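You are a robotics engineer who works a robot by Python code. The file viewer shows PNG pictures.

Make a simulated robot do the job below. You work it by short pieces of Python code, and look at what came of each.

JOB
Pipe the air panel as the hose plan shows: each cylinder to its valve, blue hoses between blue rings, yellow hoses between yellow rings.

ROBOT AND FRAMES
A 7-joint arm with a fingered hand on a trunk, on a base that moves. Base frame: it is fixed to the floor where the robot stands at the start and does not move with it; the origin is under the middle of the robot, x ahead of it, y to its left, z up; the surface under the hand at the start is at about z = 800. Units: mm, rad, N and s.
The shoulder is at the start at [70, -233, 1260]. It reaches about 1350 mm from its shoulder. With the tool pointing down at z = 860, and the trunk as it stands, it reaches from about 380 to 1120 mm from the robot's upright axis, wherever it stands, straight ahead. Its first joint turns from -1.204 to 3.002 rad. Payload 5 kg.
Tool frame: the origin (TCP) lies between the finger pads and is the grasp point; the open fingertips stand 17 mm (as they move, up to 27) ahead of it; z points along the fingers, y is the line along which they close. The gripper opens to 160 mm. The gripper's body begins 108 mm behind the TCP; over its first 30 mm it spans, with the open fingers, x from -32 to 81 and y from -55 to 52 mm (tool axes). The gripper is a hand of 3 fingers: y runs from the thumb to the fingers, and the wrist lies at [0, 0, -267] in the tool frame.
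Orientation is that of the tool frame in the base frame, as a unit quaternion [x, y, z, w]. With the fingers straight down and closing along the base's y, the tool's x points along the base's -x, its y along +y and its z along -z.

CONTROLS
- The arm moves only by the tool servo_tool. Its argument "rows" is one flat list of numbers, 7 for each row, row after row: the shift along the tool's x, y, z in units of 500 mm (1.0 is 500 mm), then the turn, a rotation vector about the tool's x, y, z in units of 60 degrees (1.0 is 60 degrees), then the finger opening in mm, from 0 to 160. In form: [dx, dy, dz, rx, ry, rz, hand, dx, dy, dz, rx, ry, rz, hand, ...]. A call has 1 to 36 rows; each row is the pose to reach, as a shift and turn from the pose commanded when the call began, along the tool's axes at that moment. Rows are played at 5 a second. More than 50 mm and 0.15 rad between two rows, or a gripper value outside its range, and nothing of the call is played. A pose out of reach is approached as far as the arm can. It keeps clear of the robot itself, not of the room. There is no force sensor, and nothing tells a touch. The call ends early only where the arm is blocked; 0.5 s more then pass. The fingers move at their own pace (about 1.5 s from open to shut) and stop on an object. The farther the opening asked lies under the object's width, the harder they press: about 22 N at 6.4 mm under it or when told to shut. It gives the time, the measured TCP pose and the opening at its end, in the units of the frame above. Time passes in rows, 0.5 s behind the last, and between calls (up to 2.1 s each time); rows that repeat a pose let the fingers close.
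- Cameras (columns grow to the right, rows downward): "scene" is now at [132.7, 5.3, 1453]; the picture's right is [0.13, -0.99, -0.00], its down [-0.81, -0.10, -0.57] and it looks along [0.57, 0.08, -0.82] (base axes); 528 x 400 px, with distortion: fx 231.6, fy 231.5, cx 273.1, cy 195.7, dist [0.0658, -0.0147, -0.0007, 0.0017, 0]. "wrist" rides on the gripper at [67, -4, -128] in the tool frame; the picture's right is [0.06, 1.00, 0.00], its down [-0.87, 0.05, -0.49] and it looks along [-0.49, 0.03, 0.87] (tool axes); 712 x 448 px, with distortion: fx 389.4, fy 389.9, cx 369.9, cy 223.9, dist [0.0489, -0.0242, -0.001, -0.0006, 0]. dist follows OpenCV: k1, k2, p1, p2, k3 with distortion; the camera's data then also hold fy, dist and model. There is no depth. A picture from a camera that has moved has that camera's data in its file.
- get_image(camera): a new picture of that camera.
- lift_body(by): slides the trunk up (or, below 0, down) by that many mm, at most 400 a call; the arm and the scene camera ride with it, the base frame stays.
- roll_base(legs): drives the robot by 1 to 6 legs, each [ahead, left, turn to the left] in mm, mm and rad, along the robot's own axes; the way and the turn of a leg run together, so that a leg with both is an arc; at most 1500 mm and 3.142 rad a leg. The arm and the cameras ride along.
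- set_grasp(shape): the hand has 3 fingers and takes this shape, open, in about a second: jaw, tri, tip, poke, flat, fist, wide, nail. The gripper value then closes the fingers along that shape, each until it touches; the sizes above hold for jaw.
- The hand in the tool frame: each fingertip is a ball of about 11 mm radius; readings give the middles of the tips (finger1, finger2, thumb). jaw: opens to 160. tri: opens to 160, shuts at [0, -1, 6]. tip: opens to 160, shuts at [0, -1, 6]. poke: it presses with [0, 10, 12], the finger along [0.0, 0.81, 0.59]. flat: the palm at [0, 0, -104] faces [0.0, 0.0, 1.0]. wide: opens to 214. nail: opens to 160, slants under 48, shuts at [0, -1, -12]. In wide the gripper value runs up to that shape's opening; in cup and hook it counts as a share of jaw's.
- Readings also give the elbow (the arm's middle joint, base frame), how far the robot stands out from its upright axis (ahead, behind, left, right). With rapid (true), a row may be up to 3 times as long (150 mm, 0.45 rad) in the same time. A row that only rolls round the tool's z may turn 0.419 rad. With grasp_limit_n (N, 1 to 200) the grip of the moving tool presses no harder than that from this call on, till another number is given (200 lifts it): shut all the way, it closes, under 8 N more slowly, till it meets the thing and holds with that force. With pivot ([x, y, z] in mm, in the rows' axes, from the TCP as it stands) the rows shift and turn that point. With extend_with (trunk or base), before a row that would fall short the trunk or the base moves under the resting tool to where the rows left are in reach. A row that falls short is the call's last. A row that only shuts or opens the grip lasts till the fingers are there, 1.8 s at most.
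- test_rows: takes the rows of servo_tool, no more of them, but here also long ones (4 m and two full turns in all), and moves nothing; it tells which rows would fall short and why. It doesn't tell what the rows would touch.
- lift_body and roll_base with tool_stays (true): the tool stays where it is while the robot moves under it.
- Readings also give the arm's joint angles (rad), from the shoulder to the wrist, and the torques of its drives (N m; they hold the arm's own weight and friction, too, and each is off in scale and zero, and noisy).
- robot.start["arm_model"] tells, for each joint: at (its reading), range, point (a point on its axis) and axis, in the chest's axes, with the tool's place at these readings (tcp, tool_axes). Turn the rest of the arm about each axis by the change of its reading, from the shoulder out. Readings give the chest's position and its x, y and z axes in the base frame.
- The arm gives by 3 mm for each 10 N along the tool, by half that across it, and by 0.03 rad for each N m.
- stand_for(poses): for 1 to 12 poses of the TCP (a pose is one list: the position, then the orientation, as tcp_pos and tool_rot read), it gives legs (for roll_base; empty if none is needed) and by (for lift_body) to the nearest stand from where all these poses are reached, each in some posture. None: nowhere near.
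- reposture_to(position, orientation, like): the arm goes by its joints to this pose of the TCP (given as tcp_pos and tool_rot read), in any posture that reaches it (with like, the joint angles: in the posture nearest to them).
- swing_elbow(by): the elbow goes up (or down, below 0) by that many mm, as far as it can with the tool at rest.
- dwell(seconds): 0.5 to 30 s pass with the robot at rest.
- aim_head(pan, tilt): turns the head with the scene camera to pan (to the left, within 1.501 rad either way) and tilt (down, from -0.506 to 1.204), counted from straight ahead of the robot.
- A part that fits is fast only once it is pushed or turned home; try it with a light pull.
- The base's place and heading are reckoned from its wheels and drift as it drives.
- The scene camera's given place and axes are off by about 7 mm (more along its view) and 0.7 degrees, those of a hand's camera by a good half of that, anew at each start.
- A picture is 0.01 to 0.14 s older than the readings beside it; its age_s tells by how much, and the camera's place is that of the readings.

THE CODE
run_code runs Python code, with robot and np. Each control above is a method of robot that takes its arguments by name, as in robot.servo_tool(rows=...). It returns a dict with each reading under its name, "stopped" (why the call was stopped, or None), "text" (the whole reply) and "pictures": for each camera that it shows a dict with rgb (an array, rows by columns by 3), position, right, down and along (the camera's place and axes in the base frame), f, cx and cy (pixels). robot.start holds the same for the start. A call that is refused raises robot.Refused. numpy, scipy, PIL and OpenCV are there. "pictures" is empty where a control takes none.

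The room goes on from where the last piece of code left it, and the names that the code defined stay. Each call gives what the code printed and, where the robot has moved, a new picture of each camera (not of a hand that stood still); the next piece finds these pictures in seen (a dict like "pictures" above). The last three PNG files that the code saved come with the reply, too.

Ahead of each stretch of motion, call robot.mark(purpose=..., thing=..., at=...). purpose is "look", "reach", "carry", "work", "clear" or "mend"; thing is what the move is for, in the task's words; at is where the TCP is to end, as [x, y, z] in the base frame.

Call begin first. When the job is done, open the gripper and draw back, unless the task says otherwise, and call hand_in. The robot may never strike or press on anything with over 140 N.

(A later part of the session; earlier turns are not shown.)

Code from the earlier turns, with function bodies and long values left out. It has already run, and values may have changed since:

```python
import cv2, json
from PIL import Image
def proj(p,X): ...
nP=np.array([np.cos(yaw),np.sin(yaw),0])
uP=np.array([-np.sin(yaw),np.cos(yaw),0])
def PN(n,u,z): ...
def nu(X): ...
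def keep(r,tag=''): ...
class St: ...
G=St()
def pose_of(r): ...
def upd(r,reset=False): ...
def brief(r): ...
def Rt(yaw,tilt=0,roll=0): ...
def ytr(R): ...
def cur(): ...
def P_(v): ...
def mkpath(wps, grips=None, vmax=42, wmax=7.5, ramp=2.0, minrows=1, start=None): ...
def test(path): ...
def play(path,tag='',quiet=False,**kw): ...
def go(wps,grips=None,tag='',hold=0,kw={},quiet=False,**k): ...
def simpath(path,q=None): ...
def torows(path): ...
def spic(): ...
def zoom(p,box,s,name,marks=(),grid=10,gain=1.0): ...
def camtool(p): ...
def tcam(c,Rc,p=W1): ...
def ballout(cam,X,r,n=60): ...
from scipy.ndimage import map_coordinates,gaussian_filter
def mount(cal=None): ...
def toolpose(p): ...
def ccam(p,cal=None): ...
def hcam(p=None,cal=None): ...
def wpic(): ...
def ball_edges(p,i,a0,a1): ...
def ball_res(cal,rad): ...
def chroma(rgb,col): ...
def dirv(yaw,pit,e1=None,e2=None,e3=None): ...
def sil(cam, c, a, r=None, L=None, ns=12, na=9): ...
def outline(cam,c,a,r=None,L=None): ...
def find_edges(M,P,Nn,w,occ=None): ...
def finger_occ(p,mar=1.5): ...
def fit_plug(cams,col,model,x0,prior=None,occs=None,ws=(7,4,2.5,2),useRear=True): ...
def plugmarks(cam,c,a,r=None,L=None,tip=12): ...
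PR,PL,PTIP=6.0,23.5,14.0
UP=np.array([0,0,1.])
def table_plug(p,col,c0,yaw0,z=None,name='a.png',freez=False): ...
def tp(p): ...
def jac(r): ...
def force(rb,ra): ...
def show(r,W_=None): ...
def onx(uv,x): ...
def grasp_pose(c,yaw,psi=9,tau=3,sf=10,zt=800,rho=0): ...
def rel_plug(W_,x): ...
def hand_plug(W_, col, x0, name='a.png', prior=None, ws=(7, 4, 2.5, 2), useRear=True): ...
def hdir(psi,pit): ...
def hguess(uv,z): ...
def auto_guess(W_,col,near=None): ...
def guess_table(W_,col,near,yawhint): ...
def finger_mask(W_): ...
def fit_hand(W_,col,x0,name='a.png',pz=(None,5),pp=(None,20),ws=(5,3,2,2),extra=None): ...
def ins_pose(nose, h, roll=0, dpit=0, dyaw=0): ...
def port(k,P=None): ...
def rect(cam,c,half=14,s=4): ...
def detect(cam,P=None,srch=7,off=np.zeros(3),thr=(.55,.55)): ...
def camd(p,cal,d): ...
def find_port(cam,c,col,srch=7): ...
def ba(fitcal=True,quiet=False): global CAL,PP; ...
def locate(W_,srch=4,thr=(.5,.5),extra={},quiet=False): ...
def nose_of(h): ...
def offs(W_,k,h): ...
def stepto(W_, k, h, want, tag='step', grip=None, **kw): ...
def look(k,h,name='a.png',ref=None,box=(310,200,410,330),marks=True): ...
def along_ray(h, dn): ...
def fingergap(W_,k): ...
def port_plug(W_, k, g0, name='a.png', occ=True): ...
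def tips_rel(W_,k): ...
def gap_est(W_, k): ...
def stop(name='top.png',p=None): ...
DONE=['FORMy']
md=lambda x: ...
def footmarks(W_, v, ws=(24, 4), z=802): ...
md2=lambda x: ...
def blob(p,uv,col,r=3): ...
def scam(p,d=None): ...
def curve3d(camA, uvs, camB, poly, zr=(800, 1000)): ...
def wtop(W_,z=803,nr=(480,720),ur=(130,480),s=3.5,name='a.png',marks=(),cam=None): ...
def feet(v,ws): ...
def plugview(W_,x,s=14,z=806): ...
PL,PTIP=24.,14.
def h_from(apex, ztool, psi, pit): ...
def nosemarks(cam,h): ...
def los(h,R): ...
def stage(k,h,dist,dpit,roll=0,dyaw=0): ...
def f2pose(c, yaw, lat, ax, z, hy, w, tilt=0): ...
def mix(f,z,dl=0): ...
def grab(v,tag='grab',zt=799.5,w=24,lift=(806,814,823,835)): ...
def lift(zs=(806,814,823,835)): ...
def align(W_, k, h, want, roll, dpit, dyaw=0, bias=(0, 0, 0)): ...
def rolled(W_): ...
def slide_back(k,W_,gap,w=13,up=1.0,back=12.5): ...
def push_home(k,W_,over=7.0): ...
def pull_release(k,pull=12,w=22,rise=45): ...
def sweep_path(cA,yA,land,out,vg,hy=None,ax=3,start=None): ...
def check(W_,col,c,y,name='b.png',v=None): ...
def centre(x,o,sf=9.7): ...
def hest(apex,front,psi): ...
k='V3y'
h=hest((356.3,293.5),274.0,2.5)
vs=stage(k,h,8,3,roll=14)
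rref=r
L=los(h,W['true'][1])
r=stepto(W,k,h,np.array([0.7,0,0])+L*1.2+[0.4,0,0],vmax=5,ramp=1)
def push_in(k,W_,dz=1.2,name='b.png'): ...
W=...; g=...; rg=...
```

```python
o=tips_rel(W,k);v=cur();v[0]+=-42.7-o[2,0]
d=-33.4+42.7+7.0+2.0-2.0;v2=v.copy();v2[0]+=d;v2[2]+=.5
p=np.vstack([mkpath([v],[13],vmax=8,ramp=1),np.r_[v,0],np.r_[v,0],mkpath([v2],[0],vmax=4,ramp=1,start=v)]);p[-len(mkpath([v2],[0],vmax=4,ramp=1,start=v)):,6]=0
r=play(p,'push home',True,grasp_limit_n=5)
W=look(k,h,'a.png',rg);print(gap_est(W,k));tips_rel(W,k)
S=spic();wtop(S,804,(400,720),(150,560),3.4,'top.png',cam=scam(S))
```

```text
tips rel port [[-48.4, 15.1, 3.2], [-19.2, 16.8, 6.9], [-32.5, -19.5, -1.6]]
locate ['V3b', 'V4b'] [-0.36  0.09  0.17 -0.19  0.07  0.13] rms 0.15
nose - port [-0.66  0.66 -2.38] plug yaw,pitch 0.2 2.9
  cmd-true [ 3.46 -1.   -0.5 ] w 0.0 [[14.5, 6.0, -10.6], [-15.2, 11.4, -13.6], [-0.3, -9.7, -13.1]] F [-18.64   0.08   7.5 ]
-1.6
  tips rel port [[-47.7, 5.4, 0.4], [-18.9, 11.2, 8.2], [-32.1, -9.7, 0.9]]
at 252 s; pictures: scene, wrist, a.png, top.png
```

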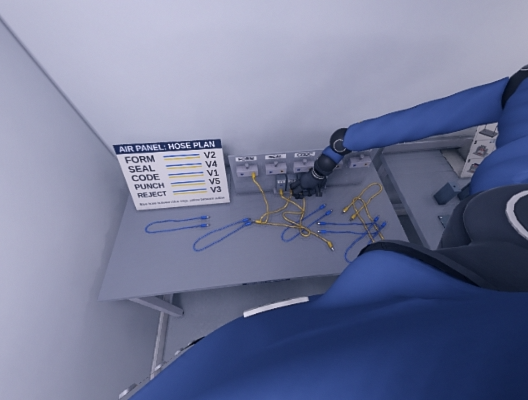

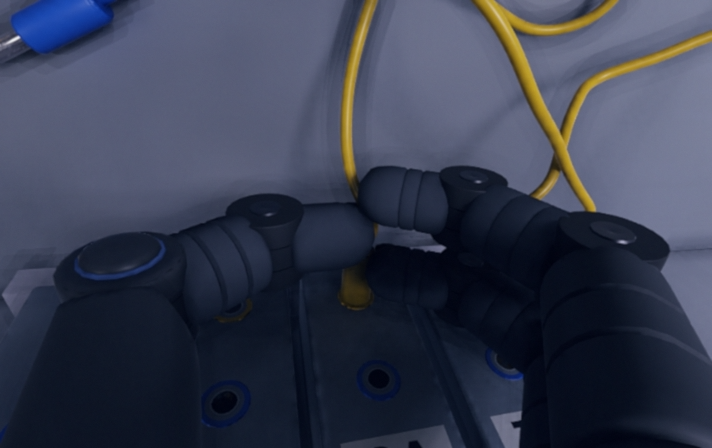

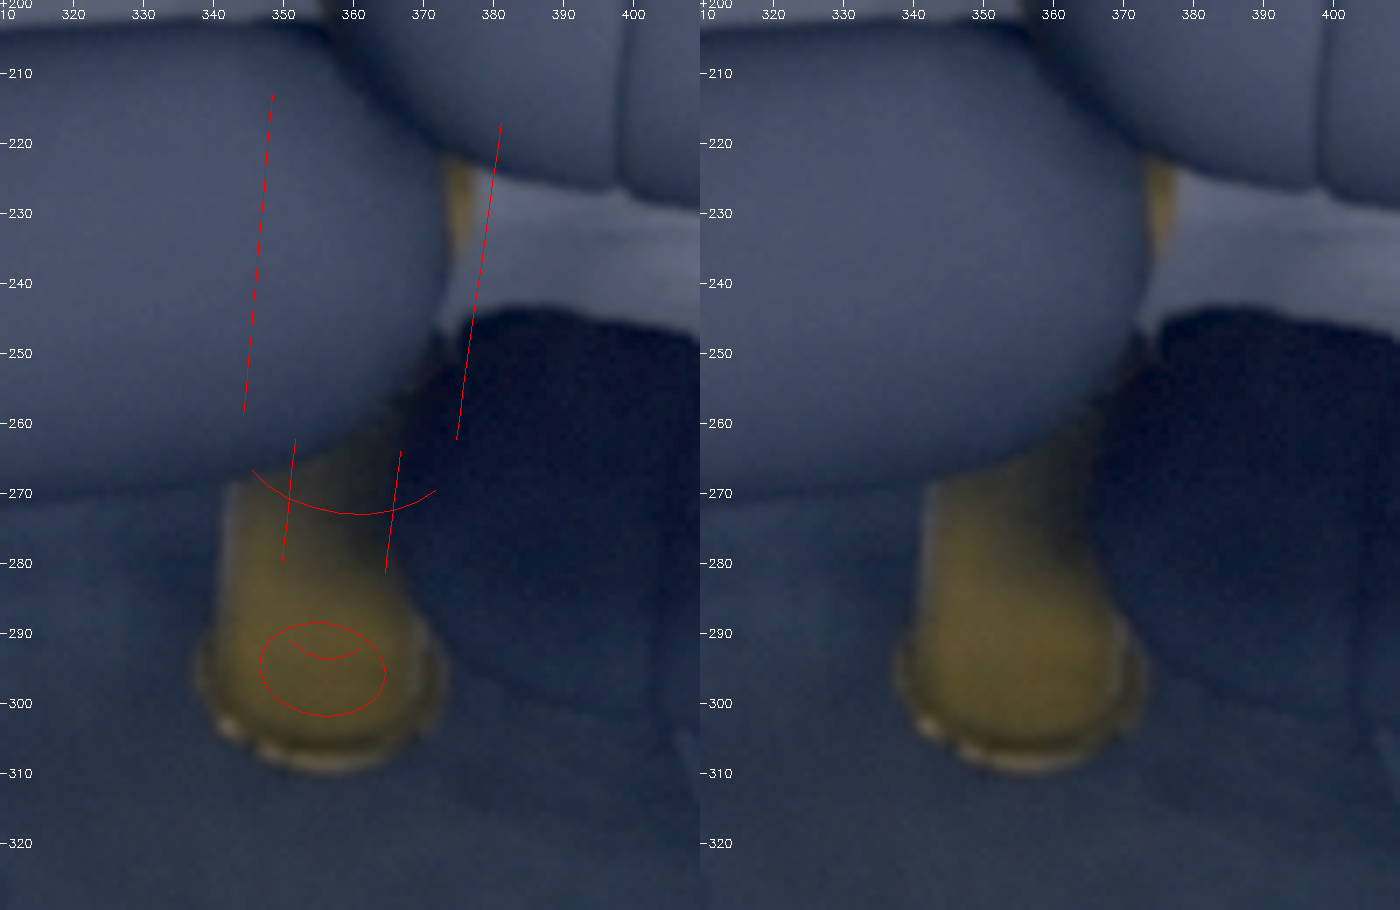

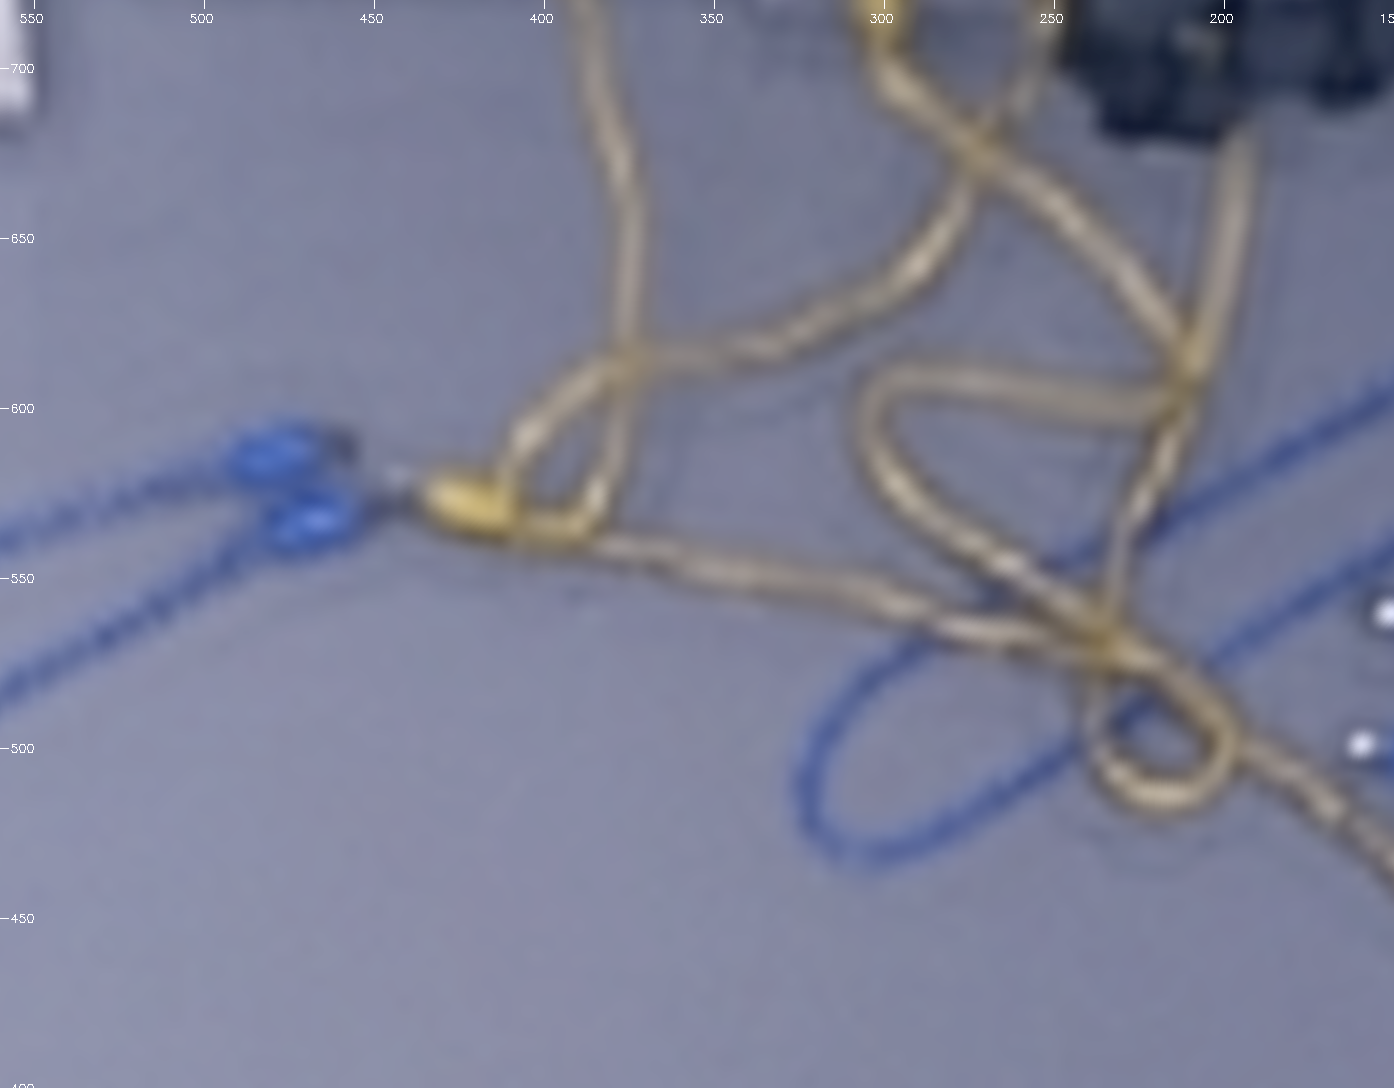

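```python
DONE.append('V3y')
zoom(S,(235,165,345,255),11,'a.png',gain=1.2)
print(scam(S)['position'],nu(scam(S)['position']))
```

```text
[ 209.94  351.22 1744.48] [  82.76  400.73 1744.48]
at 252 s; pictures: a.png
```

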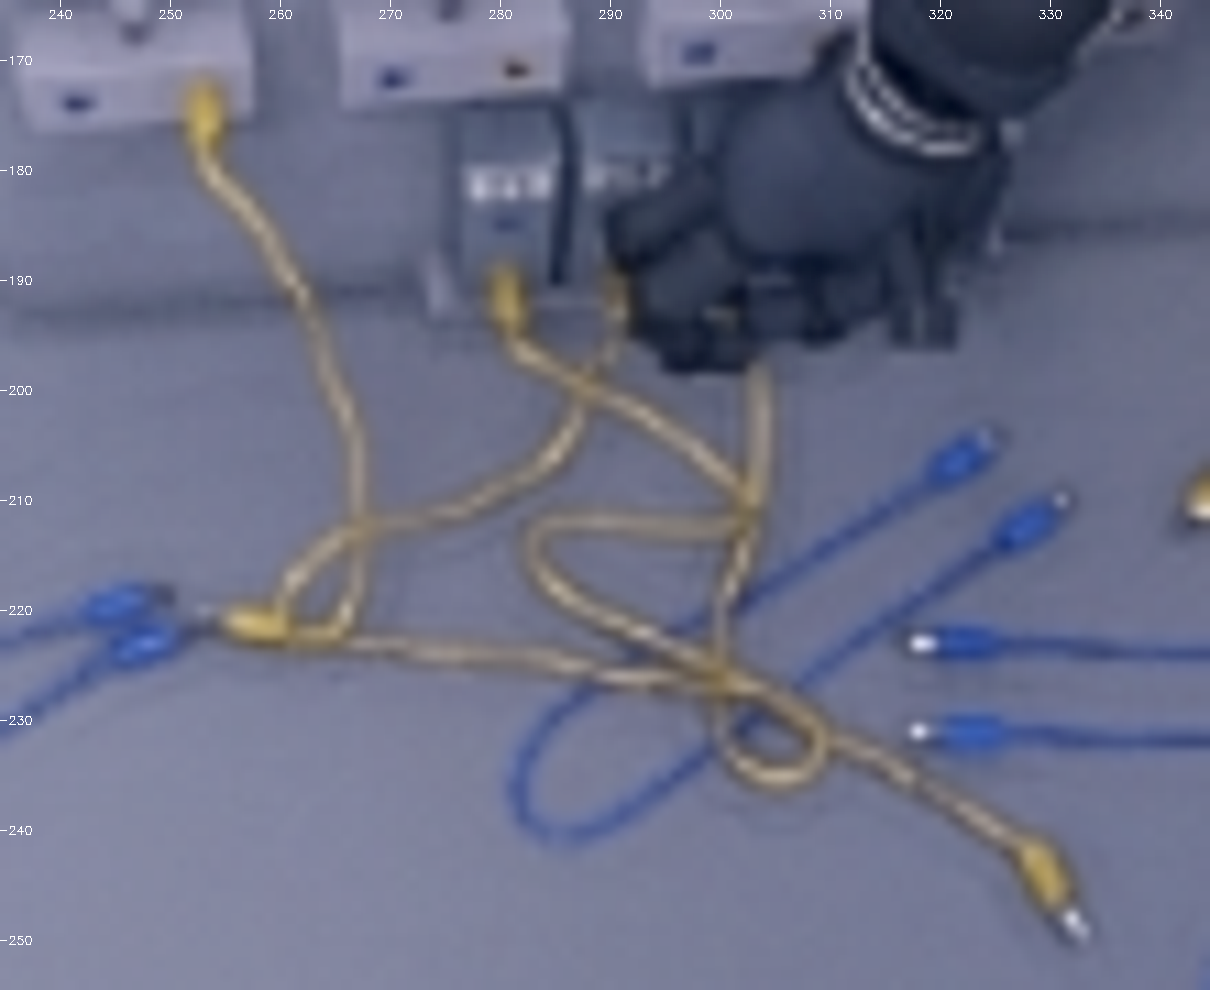

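```python
p1=pull_release('V3y')
vl=np.array([500,418,895,87,0,0.])
p2=mkpath([[590,215,945,15,4,6],[505,310,945,60,1,0],vl],[34,55,72],start=p1[-1][:6]);p2[:,6]=np.maximum(p2[:,6],np.linspace(22,40,len(p2)));print(len(p2))
simpath(np.vstack([p1,p2]))
robot.mark(purpose='clear',thing='yellow hose for REJECT',at=list(P_(p1[-1])))
r=play(p1,'release',True);Wr=wpic();locate(Wr);x=port_plug(Wr,'V3y',0,name='a.png')
robot.mark(purpose='reach',thing='yellow hose for REJECT, second plug',at=list(P_(vl)))
r=play(p2,'to y2B');r0=r
W=wpic();W80=W;wtop(W,806,(450,680),(300,530),4.2,'b.png')
```

```text
15
  ok [ 1.23  0.69 -1.87  2.07 -1.23 -0.47  0.15] elbow [ 613.77   27.9  1389.34]
locate ['V3b', 'V4b'] [-0.85  0.59  0.41  0.62 -0.09 -0.32] rms 0.47
V3y gap [-1.65  1.45  2.61  0.25  0.05] rms 0.69 n 20
t 258.0 nuz [501.54 417.36 895.9 ] ytr [87.03 -0.16 -0.03] w 71.8 tips [[15.2, 47.1, 5.8], [-15.6, 46.6, 6.1], [-0.2, -47.6, 4.2]] stopped None
   q [1.335, 0.66, -2.002, 2.098, -1.154, -0.45, 0.199] tau [38.82, 6.61, 13.79, -0.09, 0.09, 0.35, -0.61] elbow [ 633.16   50.64 1425.8 ] trunk [-942.0, -3.0]
   err nuz [ 1.54 -0.64  0.9 ] ang [ 0.03 -0.16 -0.03]
at 258 s; pictures: scene, wrist, a.png, b.png
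```

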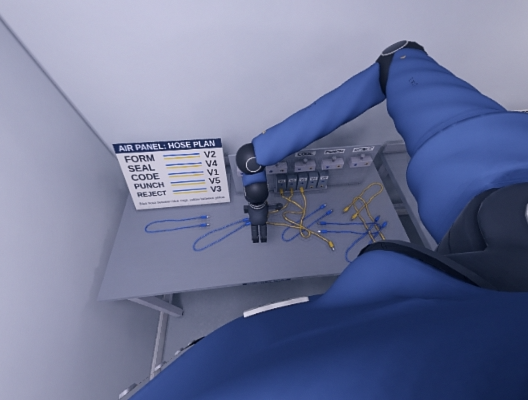

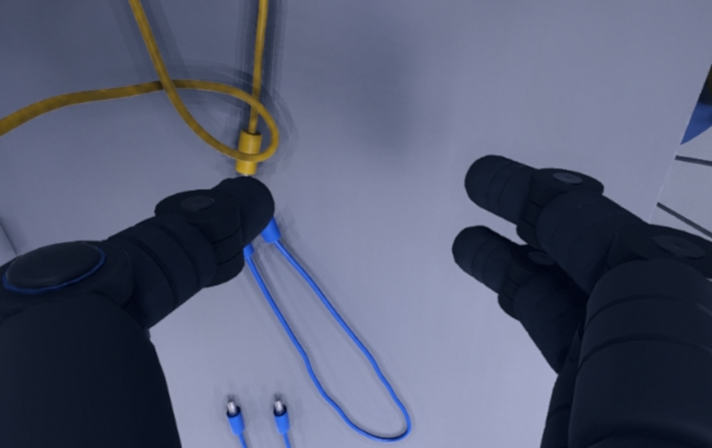

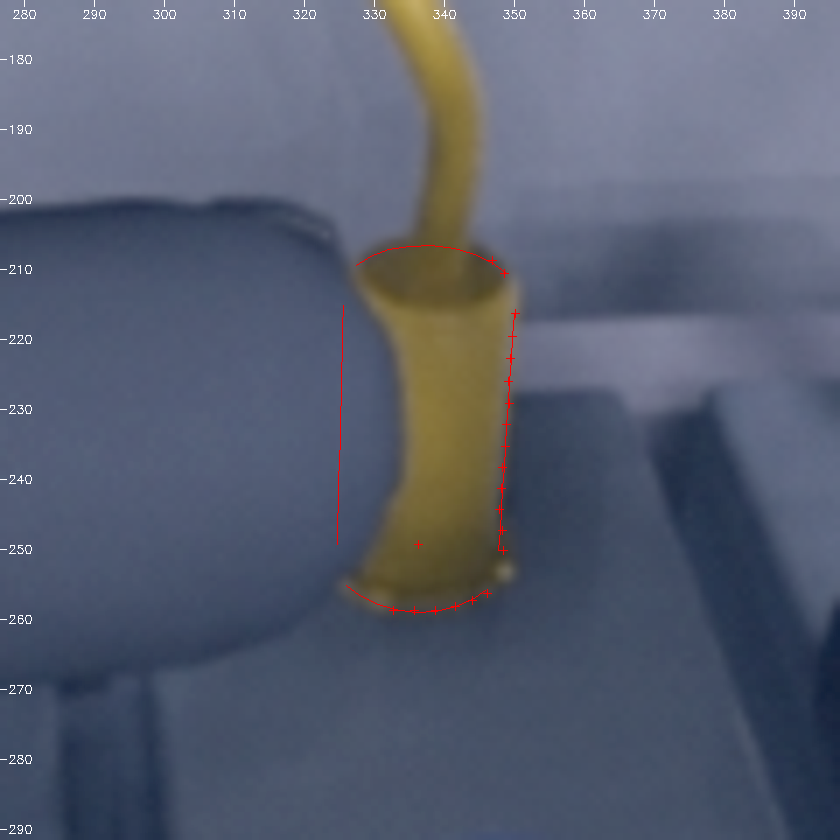

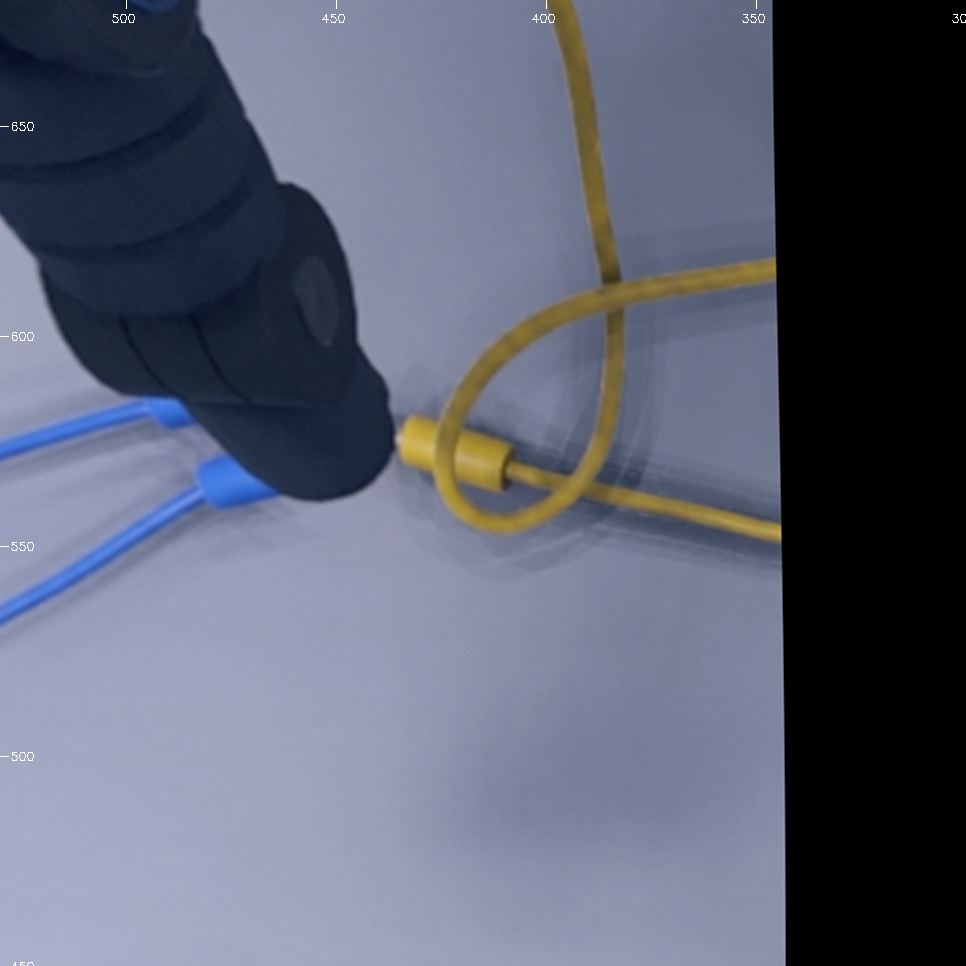

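```python
def thpose(n,u,z,hy,w=72):
    p=nu(PN(n,u,0)-Rt(hy)@np.array([0,-w/2-12,0]));return np.array([p[0],p[1],z,hy,0,0])
wps=[thpose(572,366,850,85),thpose(577,362,832,85),thpose(577,362,818.5,85),thpose(562,363,818,85),thpose(535,375,818,88),thpose(505,402,818,92)]
robot.mark(purpose='reach',thing='yellow hose for REJECT, draw second plug clear',at=list(P_(wps[-1])))
p=np.vstack([mkpath(wps[:3],[72]*3,vmax=22,ramp=1.3),mkpath(wps[3:],[72]*3,vmax=14,ramp=1,start=wps[2])]);simpath(p)
r=play(p,'draw');W=wpic();wtop(W,806,(410,640),(300,530),4.2,'b.png');print(force(r,r0))
```

```text
ok [ 1.09  0.69 -1.89  2.03 -1.14 -0.6  -0.01] elbow [ 590.22   18.28 1328.8 ]
t 261.2 nuz [457.42 400.83 817.8 ] ytr [91.95  0.02  0.41] w 73.7 tips [[14.9, 48.8, 5.7], [-15.3, 48.0, 6.2], [-0.2, -47.6, 4.2]] stopped None
   q [1.21, 0.654, -2.049, 2.046, -1.047, -0.56, 0.038] tau [31.58, 5.32, 11.11, 3.09, 0.52, 0.3, -0.24] elbow [ 612.74   45.75 1368.3 ] trunk [-938.0, 2.0]
   err nuz [ 0.4  0.5 -0.2] ang [-0.05  0.02  0.41]
[ 6.76 -0.27  4.83]
at 262 s; pictures: scene, wrist, b.png
```

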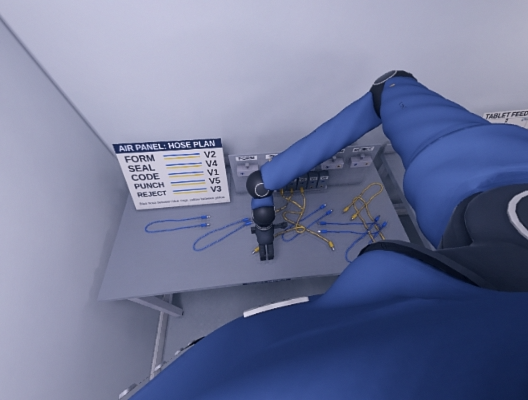

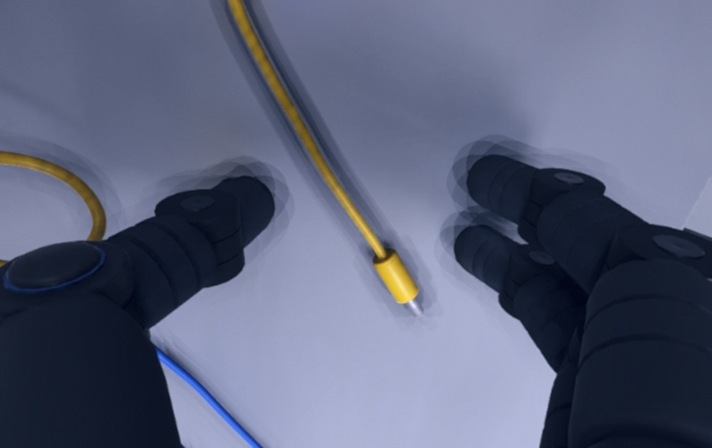

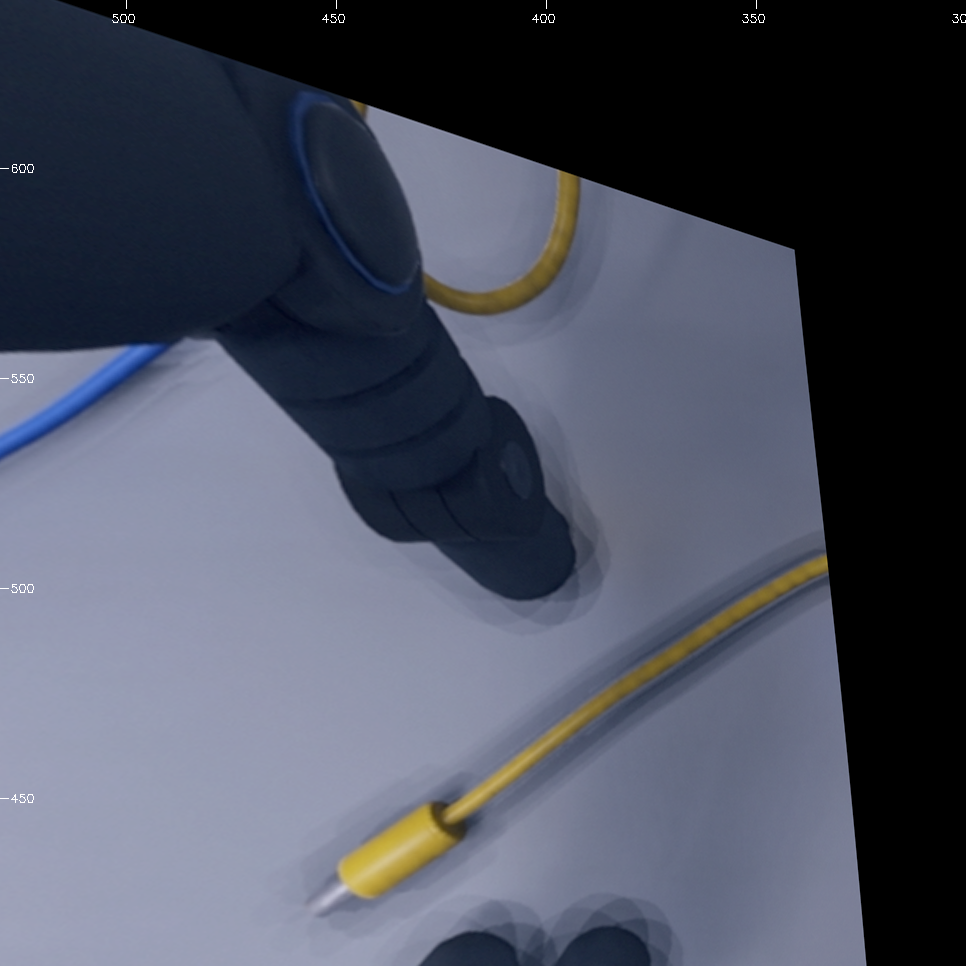

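```python
xA=table_plug(W,'y',(438,435),125,name=None);cA=xA[:2];yA=xA[2];vg=grasp_pose(cA,yA,8,2,8);print(vg)
robot.mark(purpose='reach',thing='yellow hose for REJECT, second plug',at=list(P_(vg)))
va=vg.copy();va[2]=817;vb=vg.copy();vb[2]=805
p=mkpath([(cur()+va)/2+[0,0,6,0,0,0],va,vb],[52,30,24],vmax=16,ramp=1.2)
p[:,6]=np.interp(np.arange(len(p)),[0,len(p)-3],[62,24]);print(p.round(0))
r=play(p,'sink');W=wpic();x2,o=check(W,'y',cA,yA)
```

```text
plug [437.78 434.71 123.62 804.87  -0.87] rms 0.86 n 37
[443.2  428.   800.89 131.62   1.98  -0.28]
[[456. 402. 819.  95.   0.  -0.  62.]
 [454. 407. 822. 101.   0.  -0.  54.]
 [451. 412. 823. 108.   1.  -0.  47.]
 [449. 416. 823. 115.   1.  -0.  39.]
 [447. 421. 823. 121.   1.  -0.  32.]
 [444. 426. 821. 128.   2.  -0.  24.]
 [443. 428. 811. 132.   2.  -0.  24.]
 [443. 428. 805. 132.   2.  -0.  24.]]
t 265.6 nuz [445.54 426.76 804.  ] ytr [131.78   1.94  -0.22] w 24.1 tips [[15.3, 23.4, -11.1], [-14.5, 22.7, -10.9], [0.4, -23.3, -13.4]] stopped None
   q [1.241, 0.586, -2.131, 2.026, -0.953, -0.548, -0.634] tau [37.93, 5.96, 15.05, 1.99, 0.44, 0.37, -0.47] elbow [ 624.44   85.73 1373.3 ] trunk [-938.0, 2.0]
   err nuz [ 2.33 -1.24 -1.  ] ang [ 0.17 -0.04  0.06]
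plug [439.02 436.05 120.75 806.    -0.  ] rms 0.14 n 9
s,lat,z of f1,f2,thumb [[42.5, 20.3, 14.0], [13.1, 25.3, 14.7], [19.1, -22.7, 17.0]] hand [444.3 426.7 803.5 131.7   1.8  -0.3]
at 266 s; pictures: scene, wrist, b.png
```

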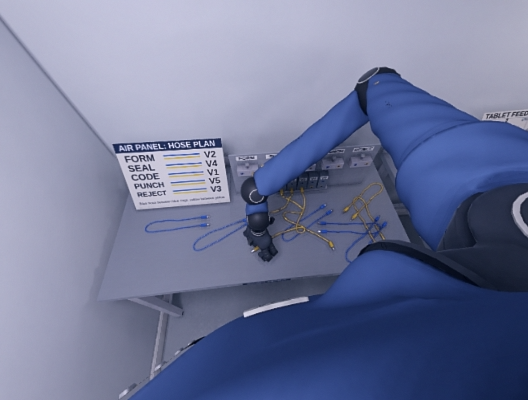

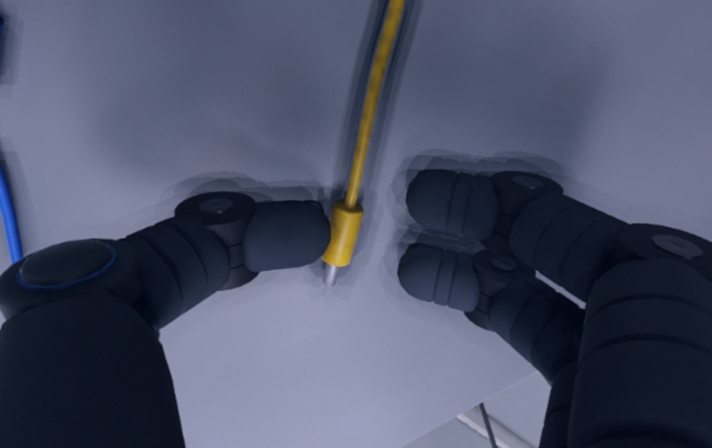

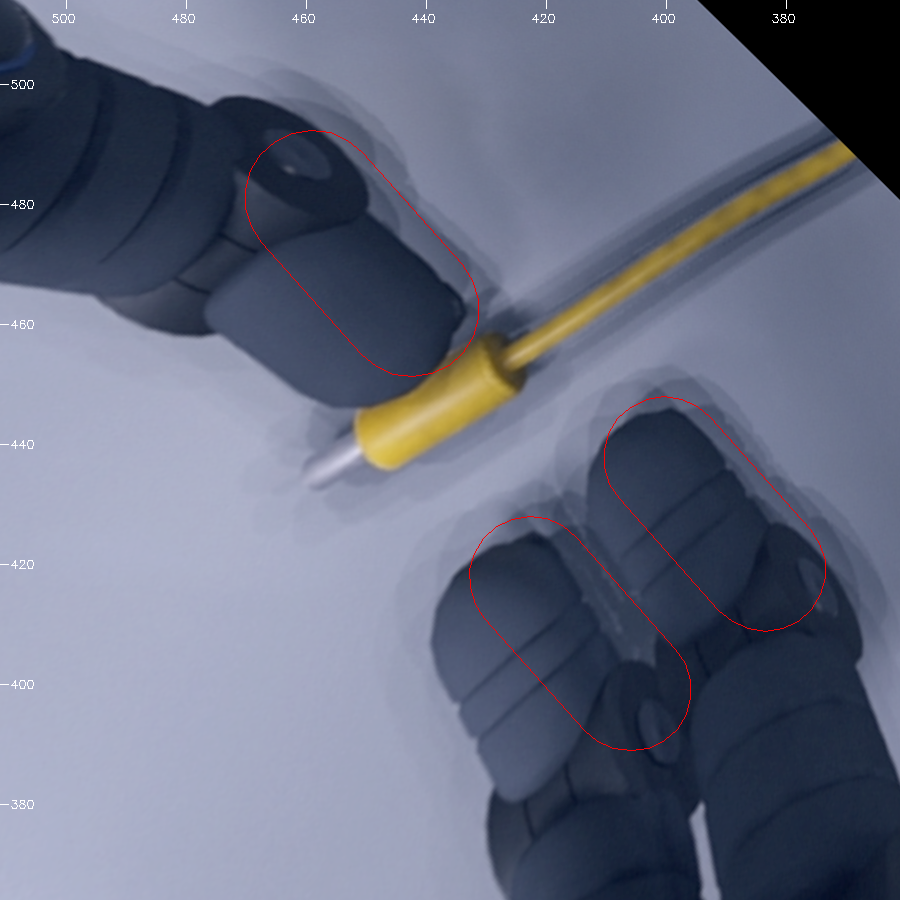

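```python
x2,o=check(W,'y',(446.5,437.5),121,name=None)
v=centre(x2,o);print(v-cur());v[3]-=2
r=grab(v);W=wpic();za=zoom(W,(310,180,420,320),6,None,gain=1.5)
robot.mark(purpose='carry',thing='yellow hose for REJECT, plug to REJECT yellow',at=list(PN(620,-54,1030)))
r=lift();W=wpic();zb=zoom(W,(310,180,420,320),6,None,gain=1.5);Image.fromarray(np.hstack([za,zb])).save('a.png');print(r['gripper_width'],r['fingertips'])
S=spic();wtop(S,804,(300,760),(-230,760),1.5,'top.png',cam=scam(S))
```

```text
plug [446.32 438.98 120.85 802.85  -0.46] rms 1.99 n 28
s,lat,z of f1,f2,thumb [[41.2, 28.1, 14.0], [11.9, 33.0, 14.7], [17.9, -15.0, 17.0]] hand [444.3 426.7 803.5 131.7   1.8  -0.3]
[5.45 5.76 0.   0.   0.   0.  ]
closed 2.2 [[15.6, 6.6, -11.1], [-15.3, 10.6, -11.5], [-0.4, -16.9, -12.7]] [450.45 433.02 800.2 ]
0.0 [[15.6, 6.6, -11.1], [-15.2, 9.6, -10.7], [0.2, -14.8, -13.4]]
at 269 s; pictures: scene, wrist, a.png, top.png
```

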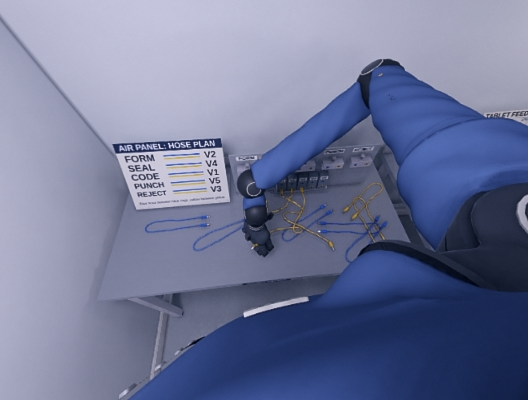

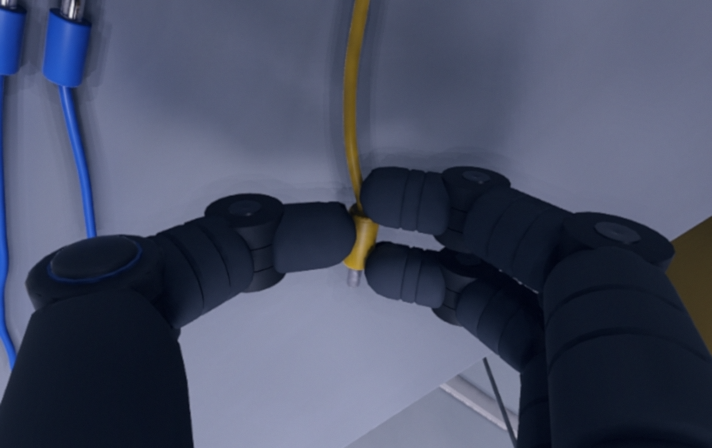

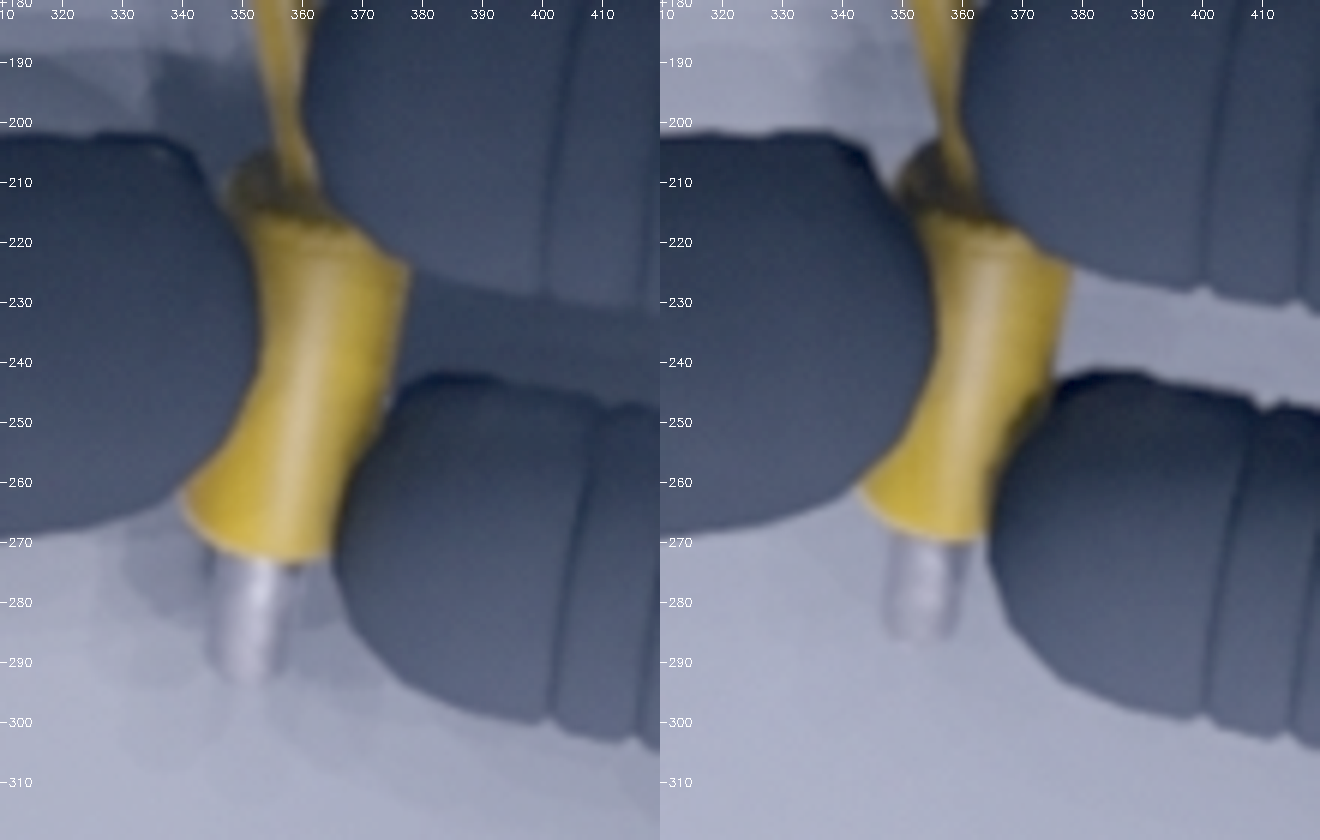

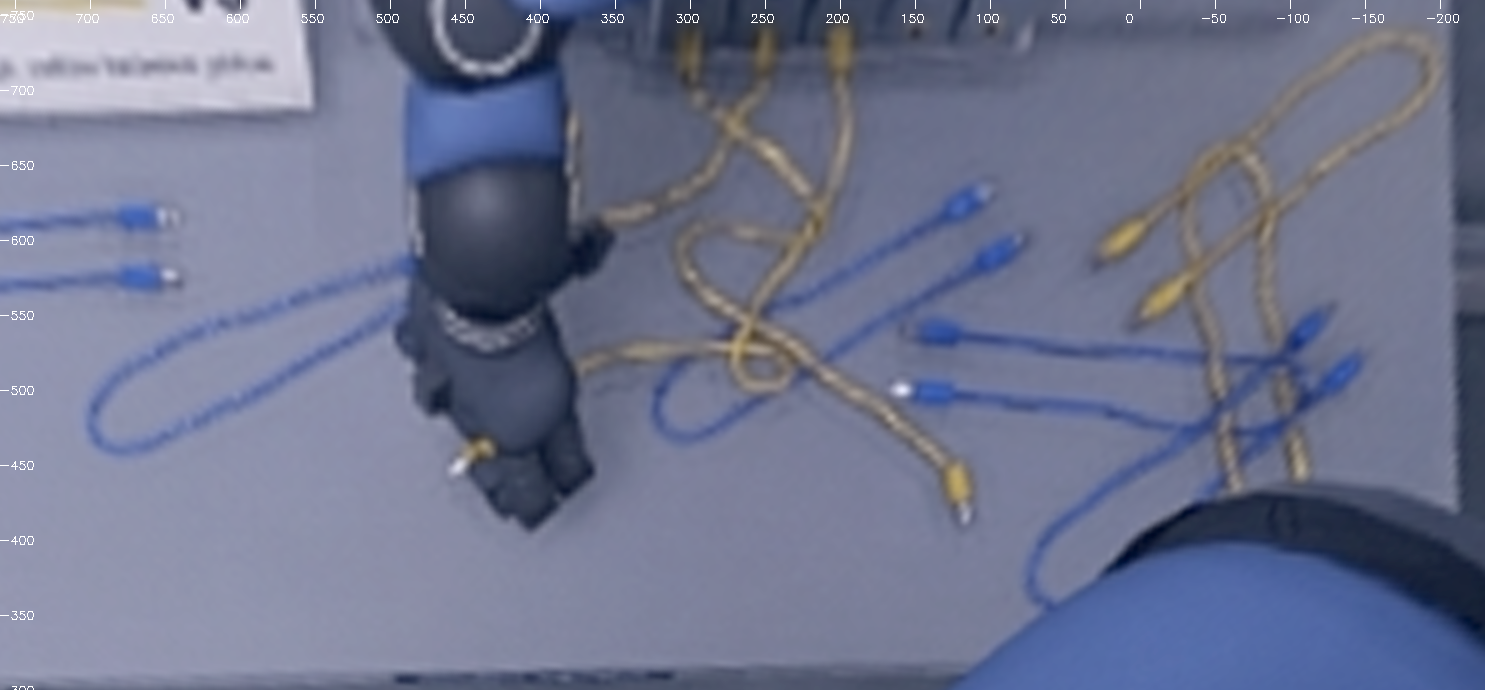

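```python
k='REJECTy';h=hest((353,286.8),270,3);print(h,nose_of(h))
vs=stage(k,h,70,2,roll=0);print(vs)
wps=[[455,410,900,122,2,0],[490,260,1020,75,4,0],[560,40,1050,20,8,0],vs]
p=mkpath(wps,[0]*4);print(len(p));simpath(p)
r=play(p,'carry')
W=look(k,h,'a.png');S=spic();wtop(S,804,(300,760),(-230,760),1.5,'top.png',cam=scam(S))
```

```text
[-4.04 -2.82 -5.42  3.    7.92] [-29.75  -4.17  -1.84]
[ 632.03  -54.54 1027.92    3.78    9.91   -0.52]
21
  ok [ 1.28  1.64 -1.7   2.07 -1.05 -0.29  0.63] elbow [ 286.49 -330.5  1543.83]
t 274.1 nuz [ 634.01  -55.16 1027.6 ] ytr [ 3.81 10.14 -0.48] w 0.0 tips [[15.6, 6.6, -11.1], [-15.2, 9.6, -10.7], [0.2, -14.8, -13.4]] stopped None
   q [1.504, 1.646, -1.885, 2.084, -1.098, -0.298, 0.639] tau [11.33, 2.05, 16.32, -2.79, 0.99, 0.12, -0.45] elbow [ 278.46 -329.24 1533.5 ] trunk [-938.0, 2.0]
   err nuz [ 1.98 -0.62 -0.32] ang [0.03 0.23 0.03]
locate ['V3b', 'V4y', 'V4b', 'V5y', 'V5b'] [ 0.99 -0.71 -0.45 -0.27 -0.04 -0.84] rms 0.41
nose - port [-47.26  -3.78  48.44] plug yaw,pitch -0.1 2.1
  cmd-true [-3.27  1.1  -1.19] w 0.0 [[15.6, 6.6, -11.1], [-15.2, 9.6, -10.7], [0.2, -14.8, -13.4]] F
at 274 s; pictures: scene, wrist, a.png, top.png
```

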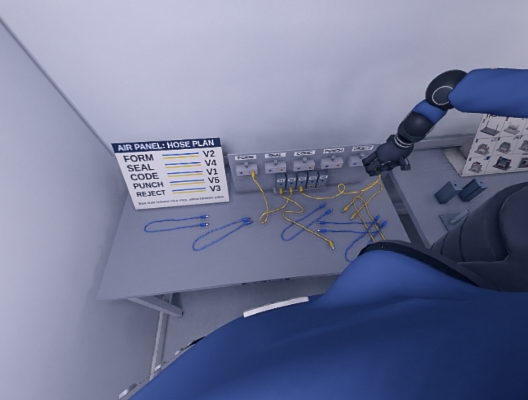

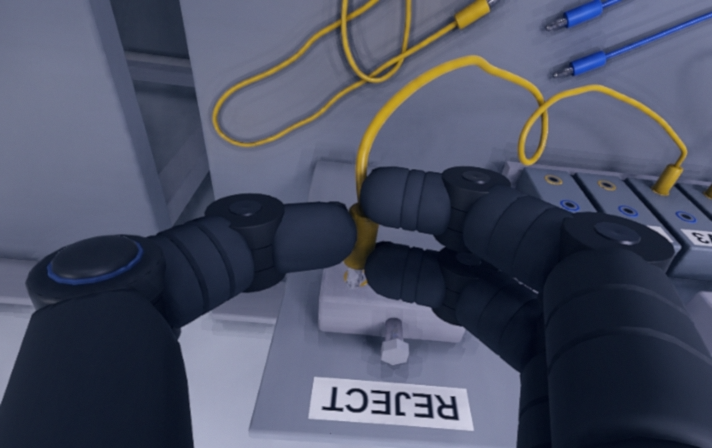

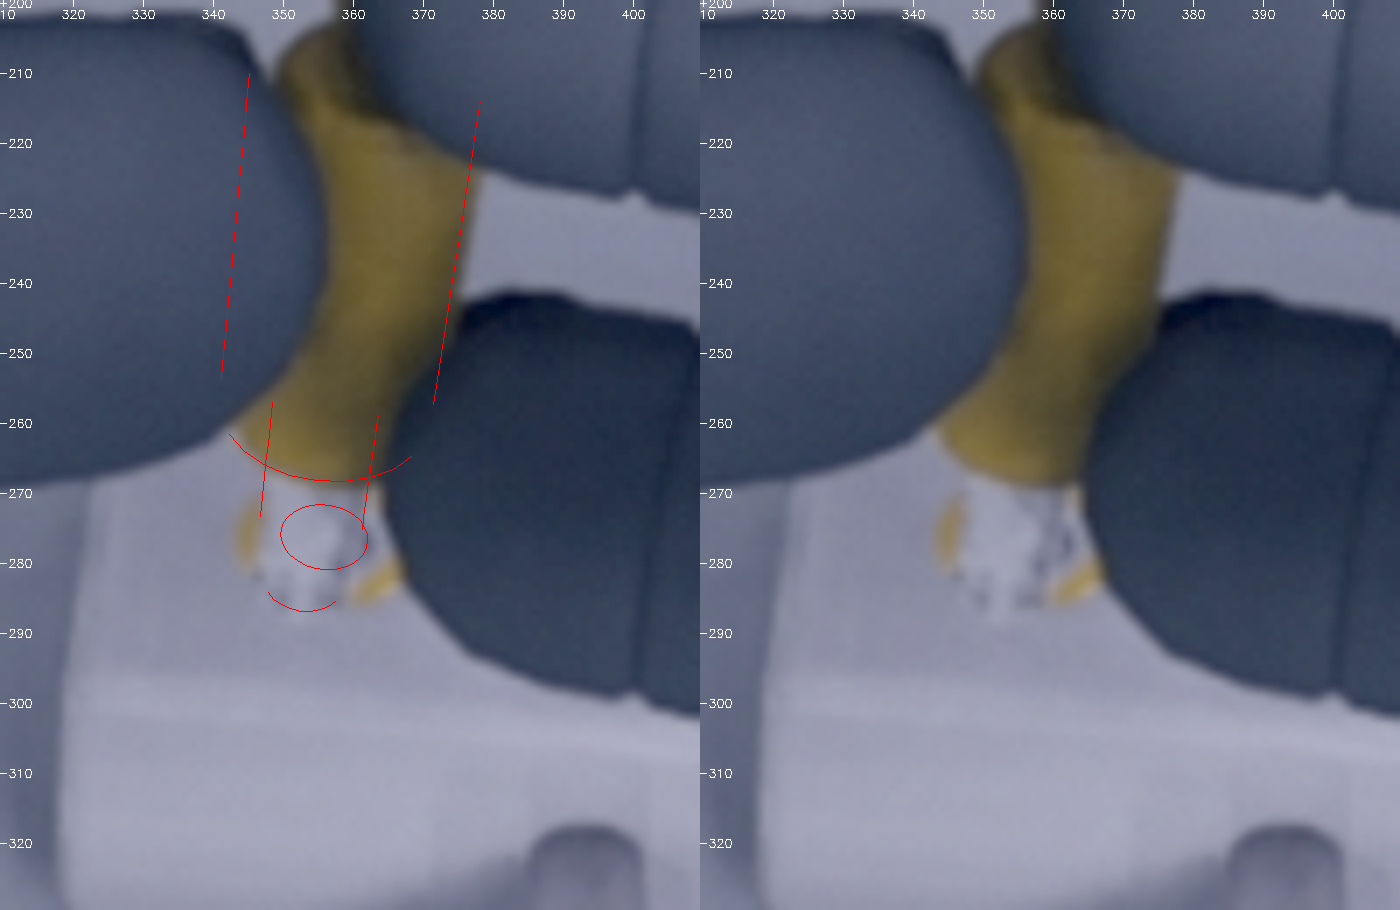

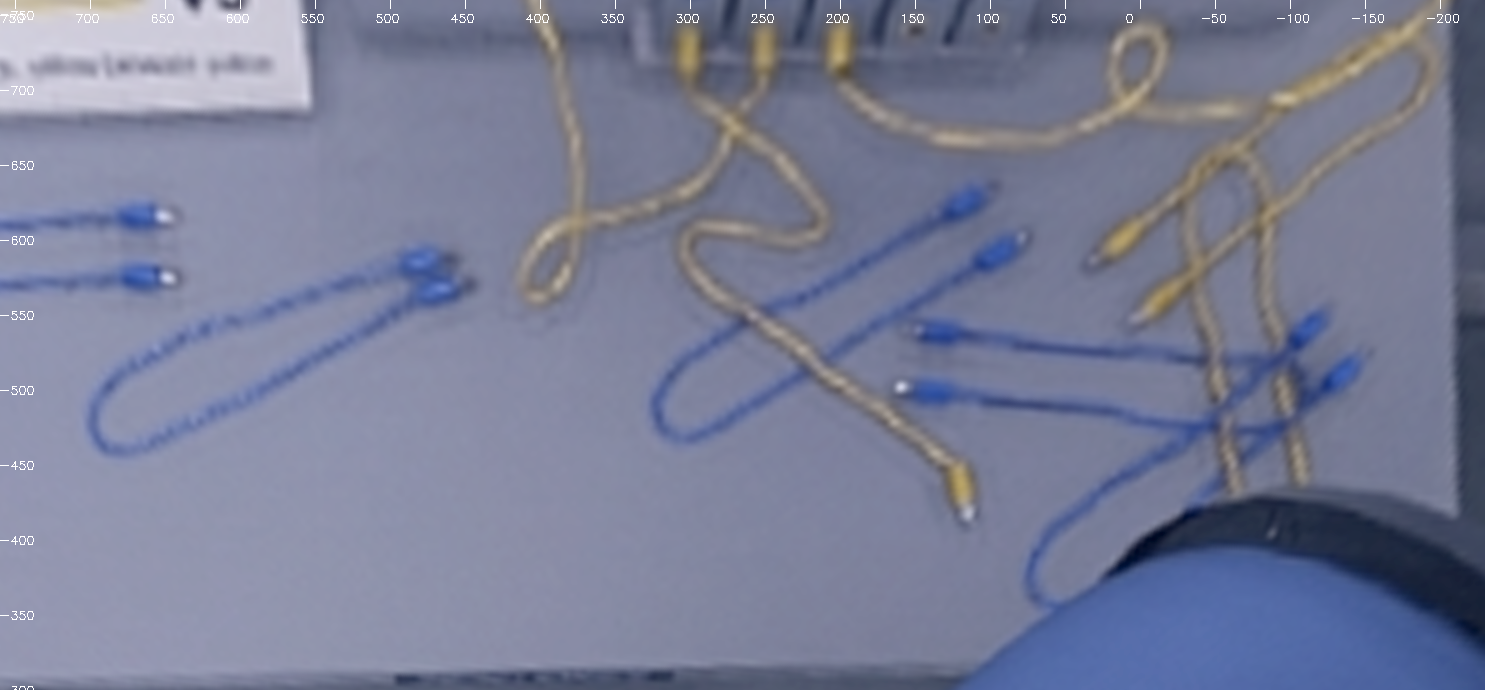

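```python
def ring_fit(W_,k,h,cam=None,rng=4):
    cam=cam or W_['cam'];M=chroma(W_['rgb'],k[-1]);th=np.linspace(0,2*np.pi,72,endpoint=False);pt=PN(*port(k))
    rg_=lambda r_:proj(cam,pt+r_*(np.outer(np.cos(th),uP)+np.outer(np.sin(th),UP)))
    A,B,C=rg_(6.65),rg_(4.6),rg_(8.9)
    mask=np.zeros(M.shape,np.uint8);hc=hcam();c=np.array(h[:3]);a=hdir(h[3],h[4])
    for cc,rr,ll in((c,PR+1,PL+2),(c+a*(PL/2+7),4.0,16)):
        pts=np.vstack([proj(hc,cc+a*s_*ll/2+rr*(np.outer(np.cos(th),np.cross(a,[0,0,1.]))+np.outer(np.sin(th),np.cross(a,np.cross(a,[0,0,1.]))))) for s_ in(-1,1)])
        cv2.fillConvexPoly(mask,cv2.convexHull(np.round(pts).astype(np.int32)),1)
    for T,rb in zip(W_['tips'],(10.8,10.8,11.8)):
        q=proj(hc,T);cv2.circle(mask,(int(q[0]),int(q[1])),int(rb*389/((T-hc['position'])@hc['along'])+1),1,-1)
    ok=mask[np.round(A[:,1]).astype(int),np.round(A[:,0]).astype(int)]==0
    smp=lambda P,d:map_coordinates(M,[P[ok,1]+d[1],P[ok,0]+d[0]],order=1)
    best=max(((np.mean(smp(A,d)-.5*smp(B,d)-.5*smp(C,d)),tuple(d)) for d in np.stack(np.meshgrid(np.arange(-rng,rng+.1,.2),np.arange(-rng,rng+.1,.2)),-1).reshape(-1,2)))
    print('  ring shift',np.round(best[1],1),'score',round(best[0],1),'n',ok.sum());return proj(cam,pt)+best[1],ok.sum()
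def look(k,h,name='a.png',ref=None,box=(310,200,410,330),ring=True):
    W_=wpic();locate(W_)
    if ring:
        q,n_=ring_fit(W_,k,h)
        if n_>=22:
            locate(W_,extra={k:q},quiet=True)
            # final small shift so that the target ring sits exactly where it is seen
            cam=W_['cam'];X=PN(*port(k));e=q-proj(cam,X);dep=(X-cam['position'])@cam['along'];sh=-(cam['right']*e[0]+cam['down']*e[1])*dep/389.5
            cam['position']=cam['position']+sh;W_['true']=(W_['true'][0]+sh,W_['true'][1])
    d=offs(W_,k,h)
    print('  cmd-true',cur()[:3]-nu(W_['true'][0]),'w',G.r['gripper_width'],G.r['fingertips'],'F',force(G.r,ref) if ref else '')
    if name:
        ring_=[proj(W_['cam'],[PN(*port(k))+r_*(np.cos(t)*uP+np.sin(t)*UP) for t in np.linspace(0,6.29,30)]) for r_ in(3.3,7.7)]
        Image.fromarray(np.hstack([zoom(W_,box,7,None,nosemarks(hcam(),h)+ring_,gain=1.5),zoom(W_,box,7,None,gain=1.5)])).save(name)
    return W_
h=hest((353.3,287.5),269.3,2.5);print(h,nose_of(h))
print(ring_fit(W,k,h))
vs=stage(k,h,9,2.5,roll=0);vs[:3]+=[-2.0,0.5,-0.6]
robot.mark(purpose='carry',thing='yellow hose for REJECT, plug into REJECT yellow',at=list(P_(vs)+nP*14-UP*6))
r=go([vs],[0],'stage',quiet=True,vmax=16);rref=r
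W=look(k,h,'a.png');print(los(h,W['true'][1]))
```

```text
[-3.45 -2.92 -5.53  2.5   5.68] [-29.3   -4.05  -2.96]
numpy/_core/fromnumeric.py:3860: RuntimeWarning: Mean of empty slice.
  return _methods._mean(a, axis=axis, dtype=dtype,
numpy/_core/_methods.py:144: RuntimeWarning: invalid value encountered in scalar divide
  ret = ret.dtype.type(ret / rcount)
  ring shift [-4. -4.] score nan n 0
(array([351.84, 272.15]), np.int64(0))
locate ['V4y', 'V4b', 'V5y', 'V5b'] [ 0.88 -0.39  0.18 -0.04 -0.27 -0.49] rms 0.32
  ring shift [ 0.2 -0.2] score 52.9 n 42
nose - port [-5.22 -0.09  6.14] plug yaw,pitch -0.0 2.7
  cmd-true [-2.16  0.27 -0.41] w 0.0 [[15.6, 6.6, -11.1], [-15.2, 9.6, -10.7], [0.2, -14.8, -13.4]] F 
[ 0.72  0.03 -0.69]
at 276 s; pictures: scene, wrist, a.png
```

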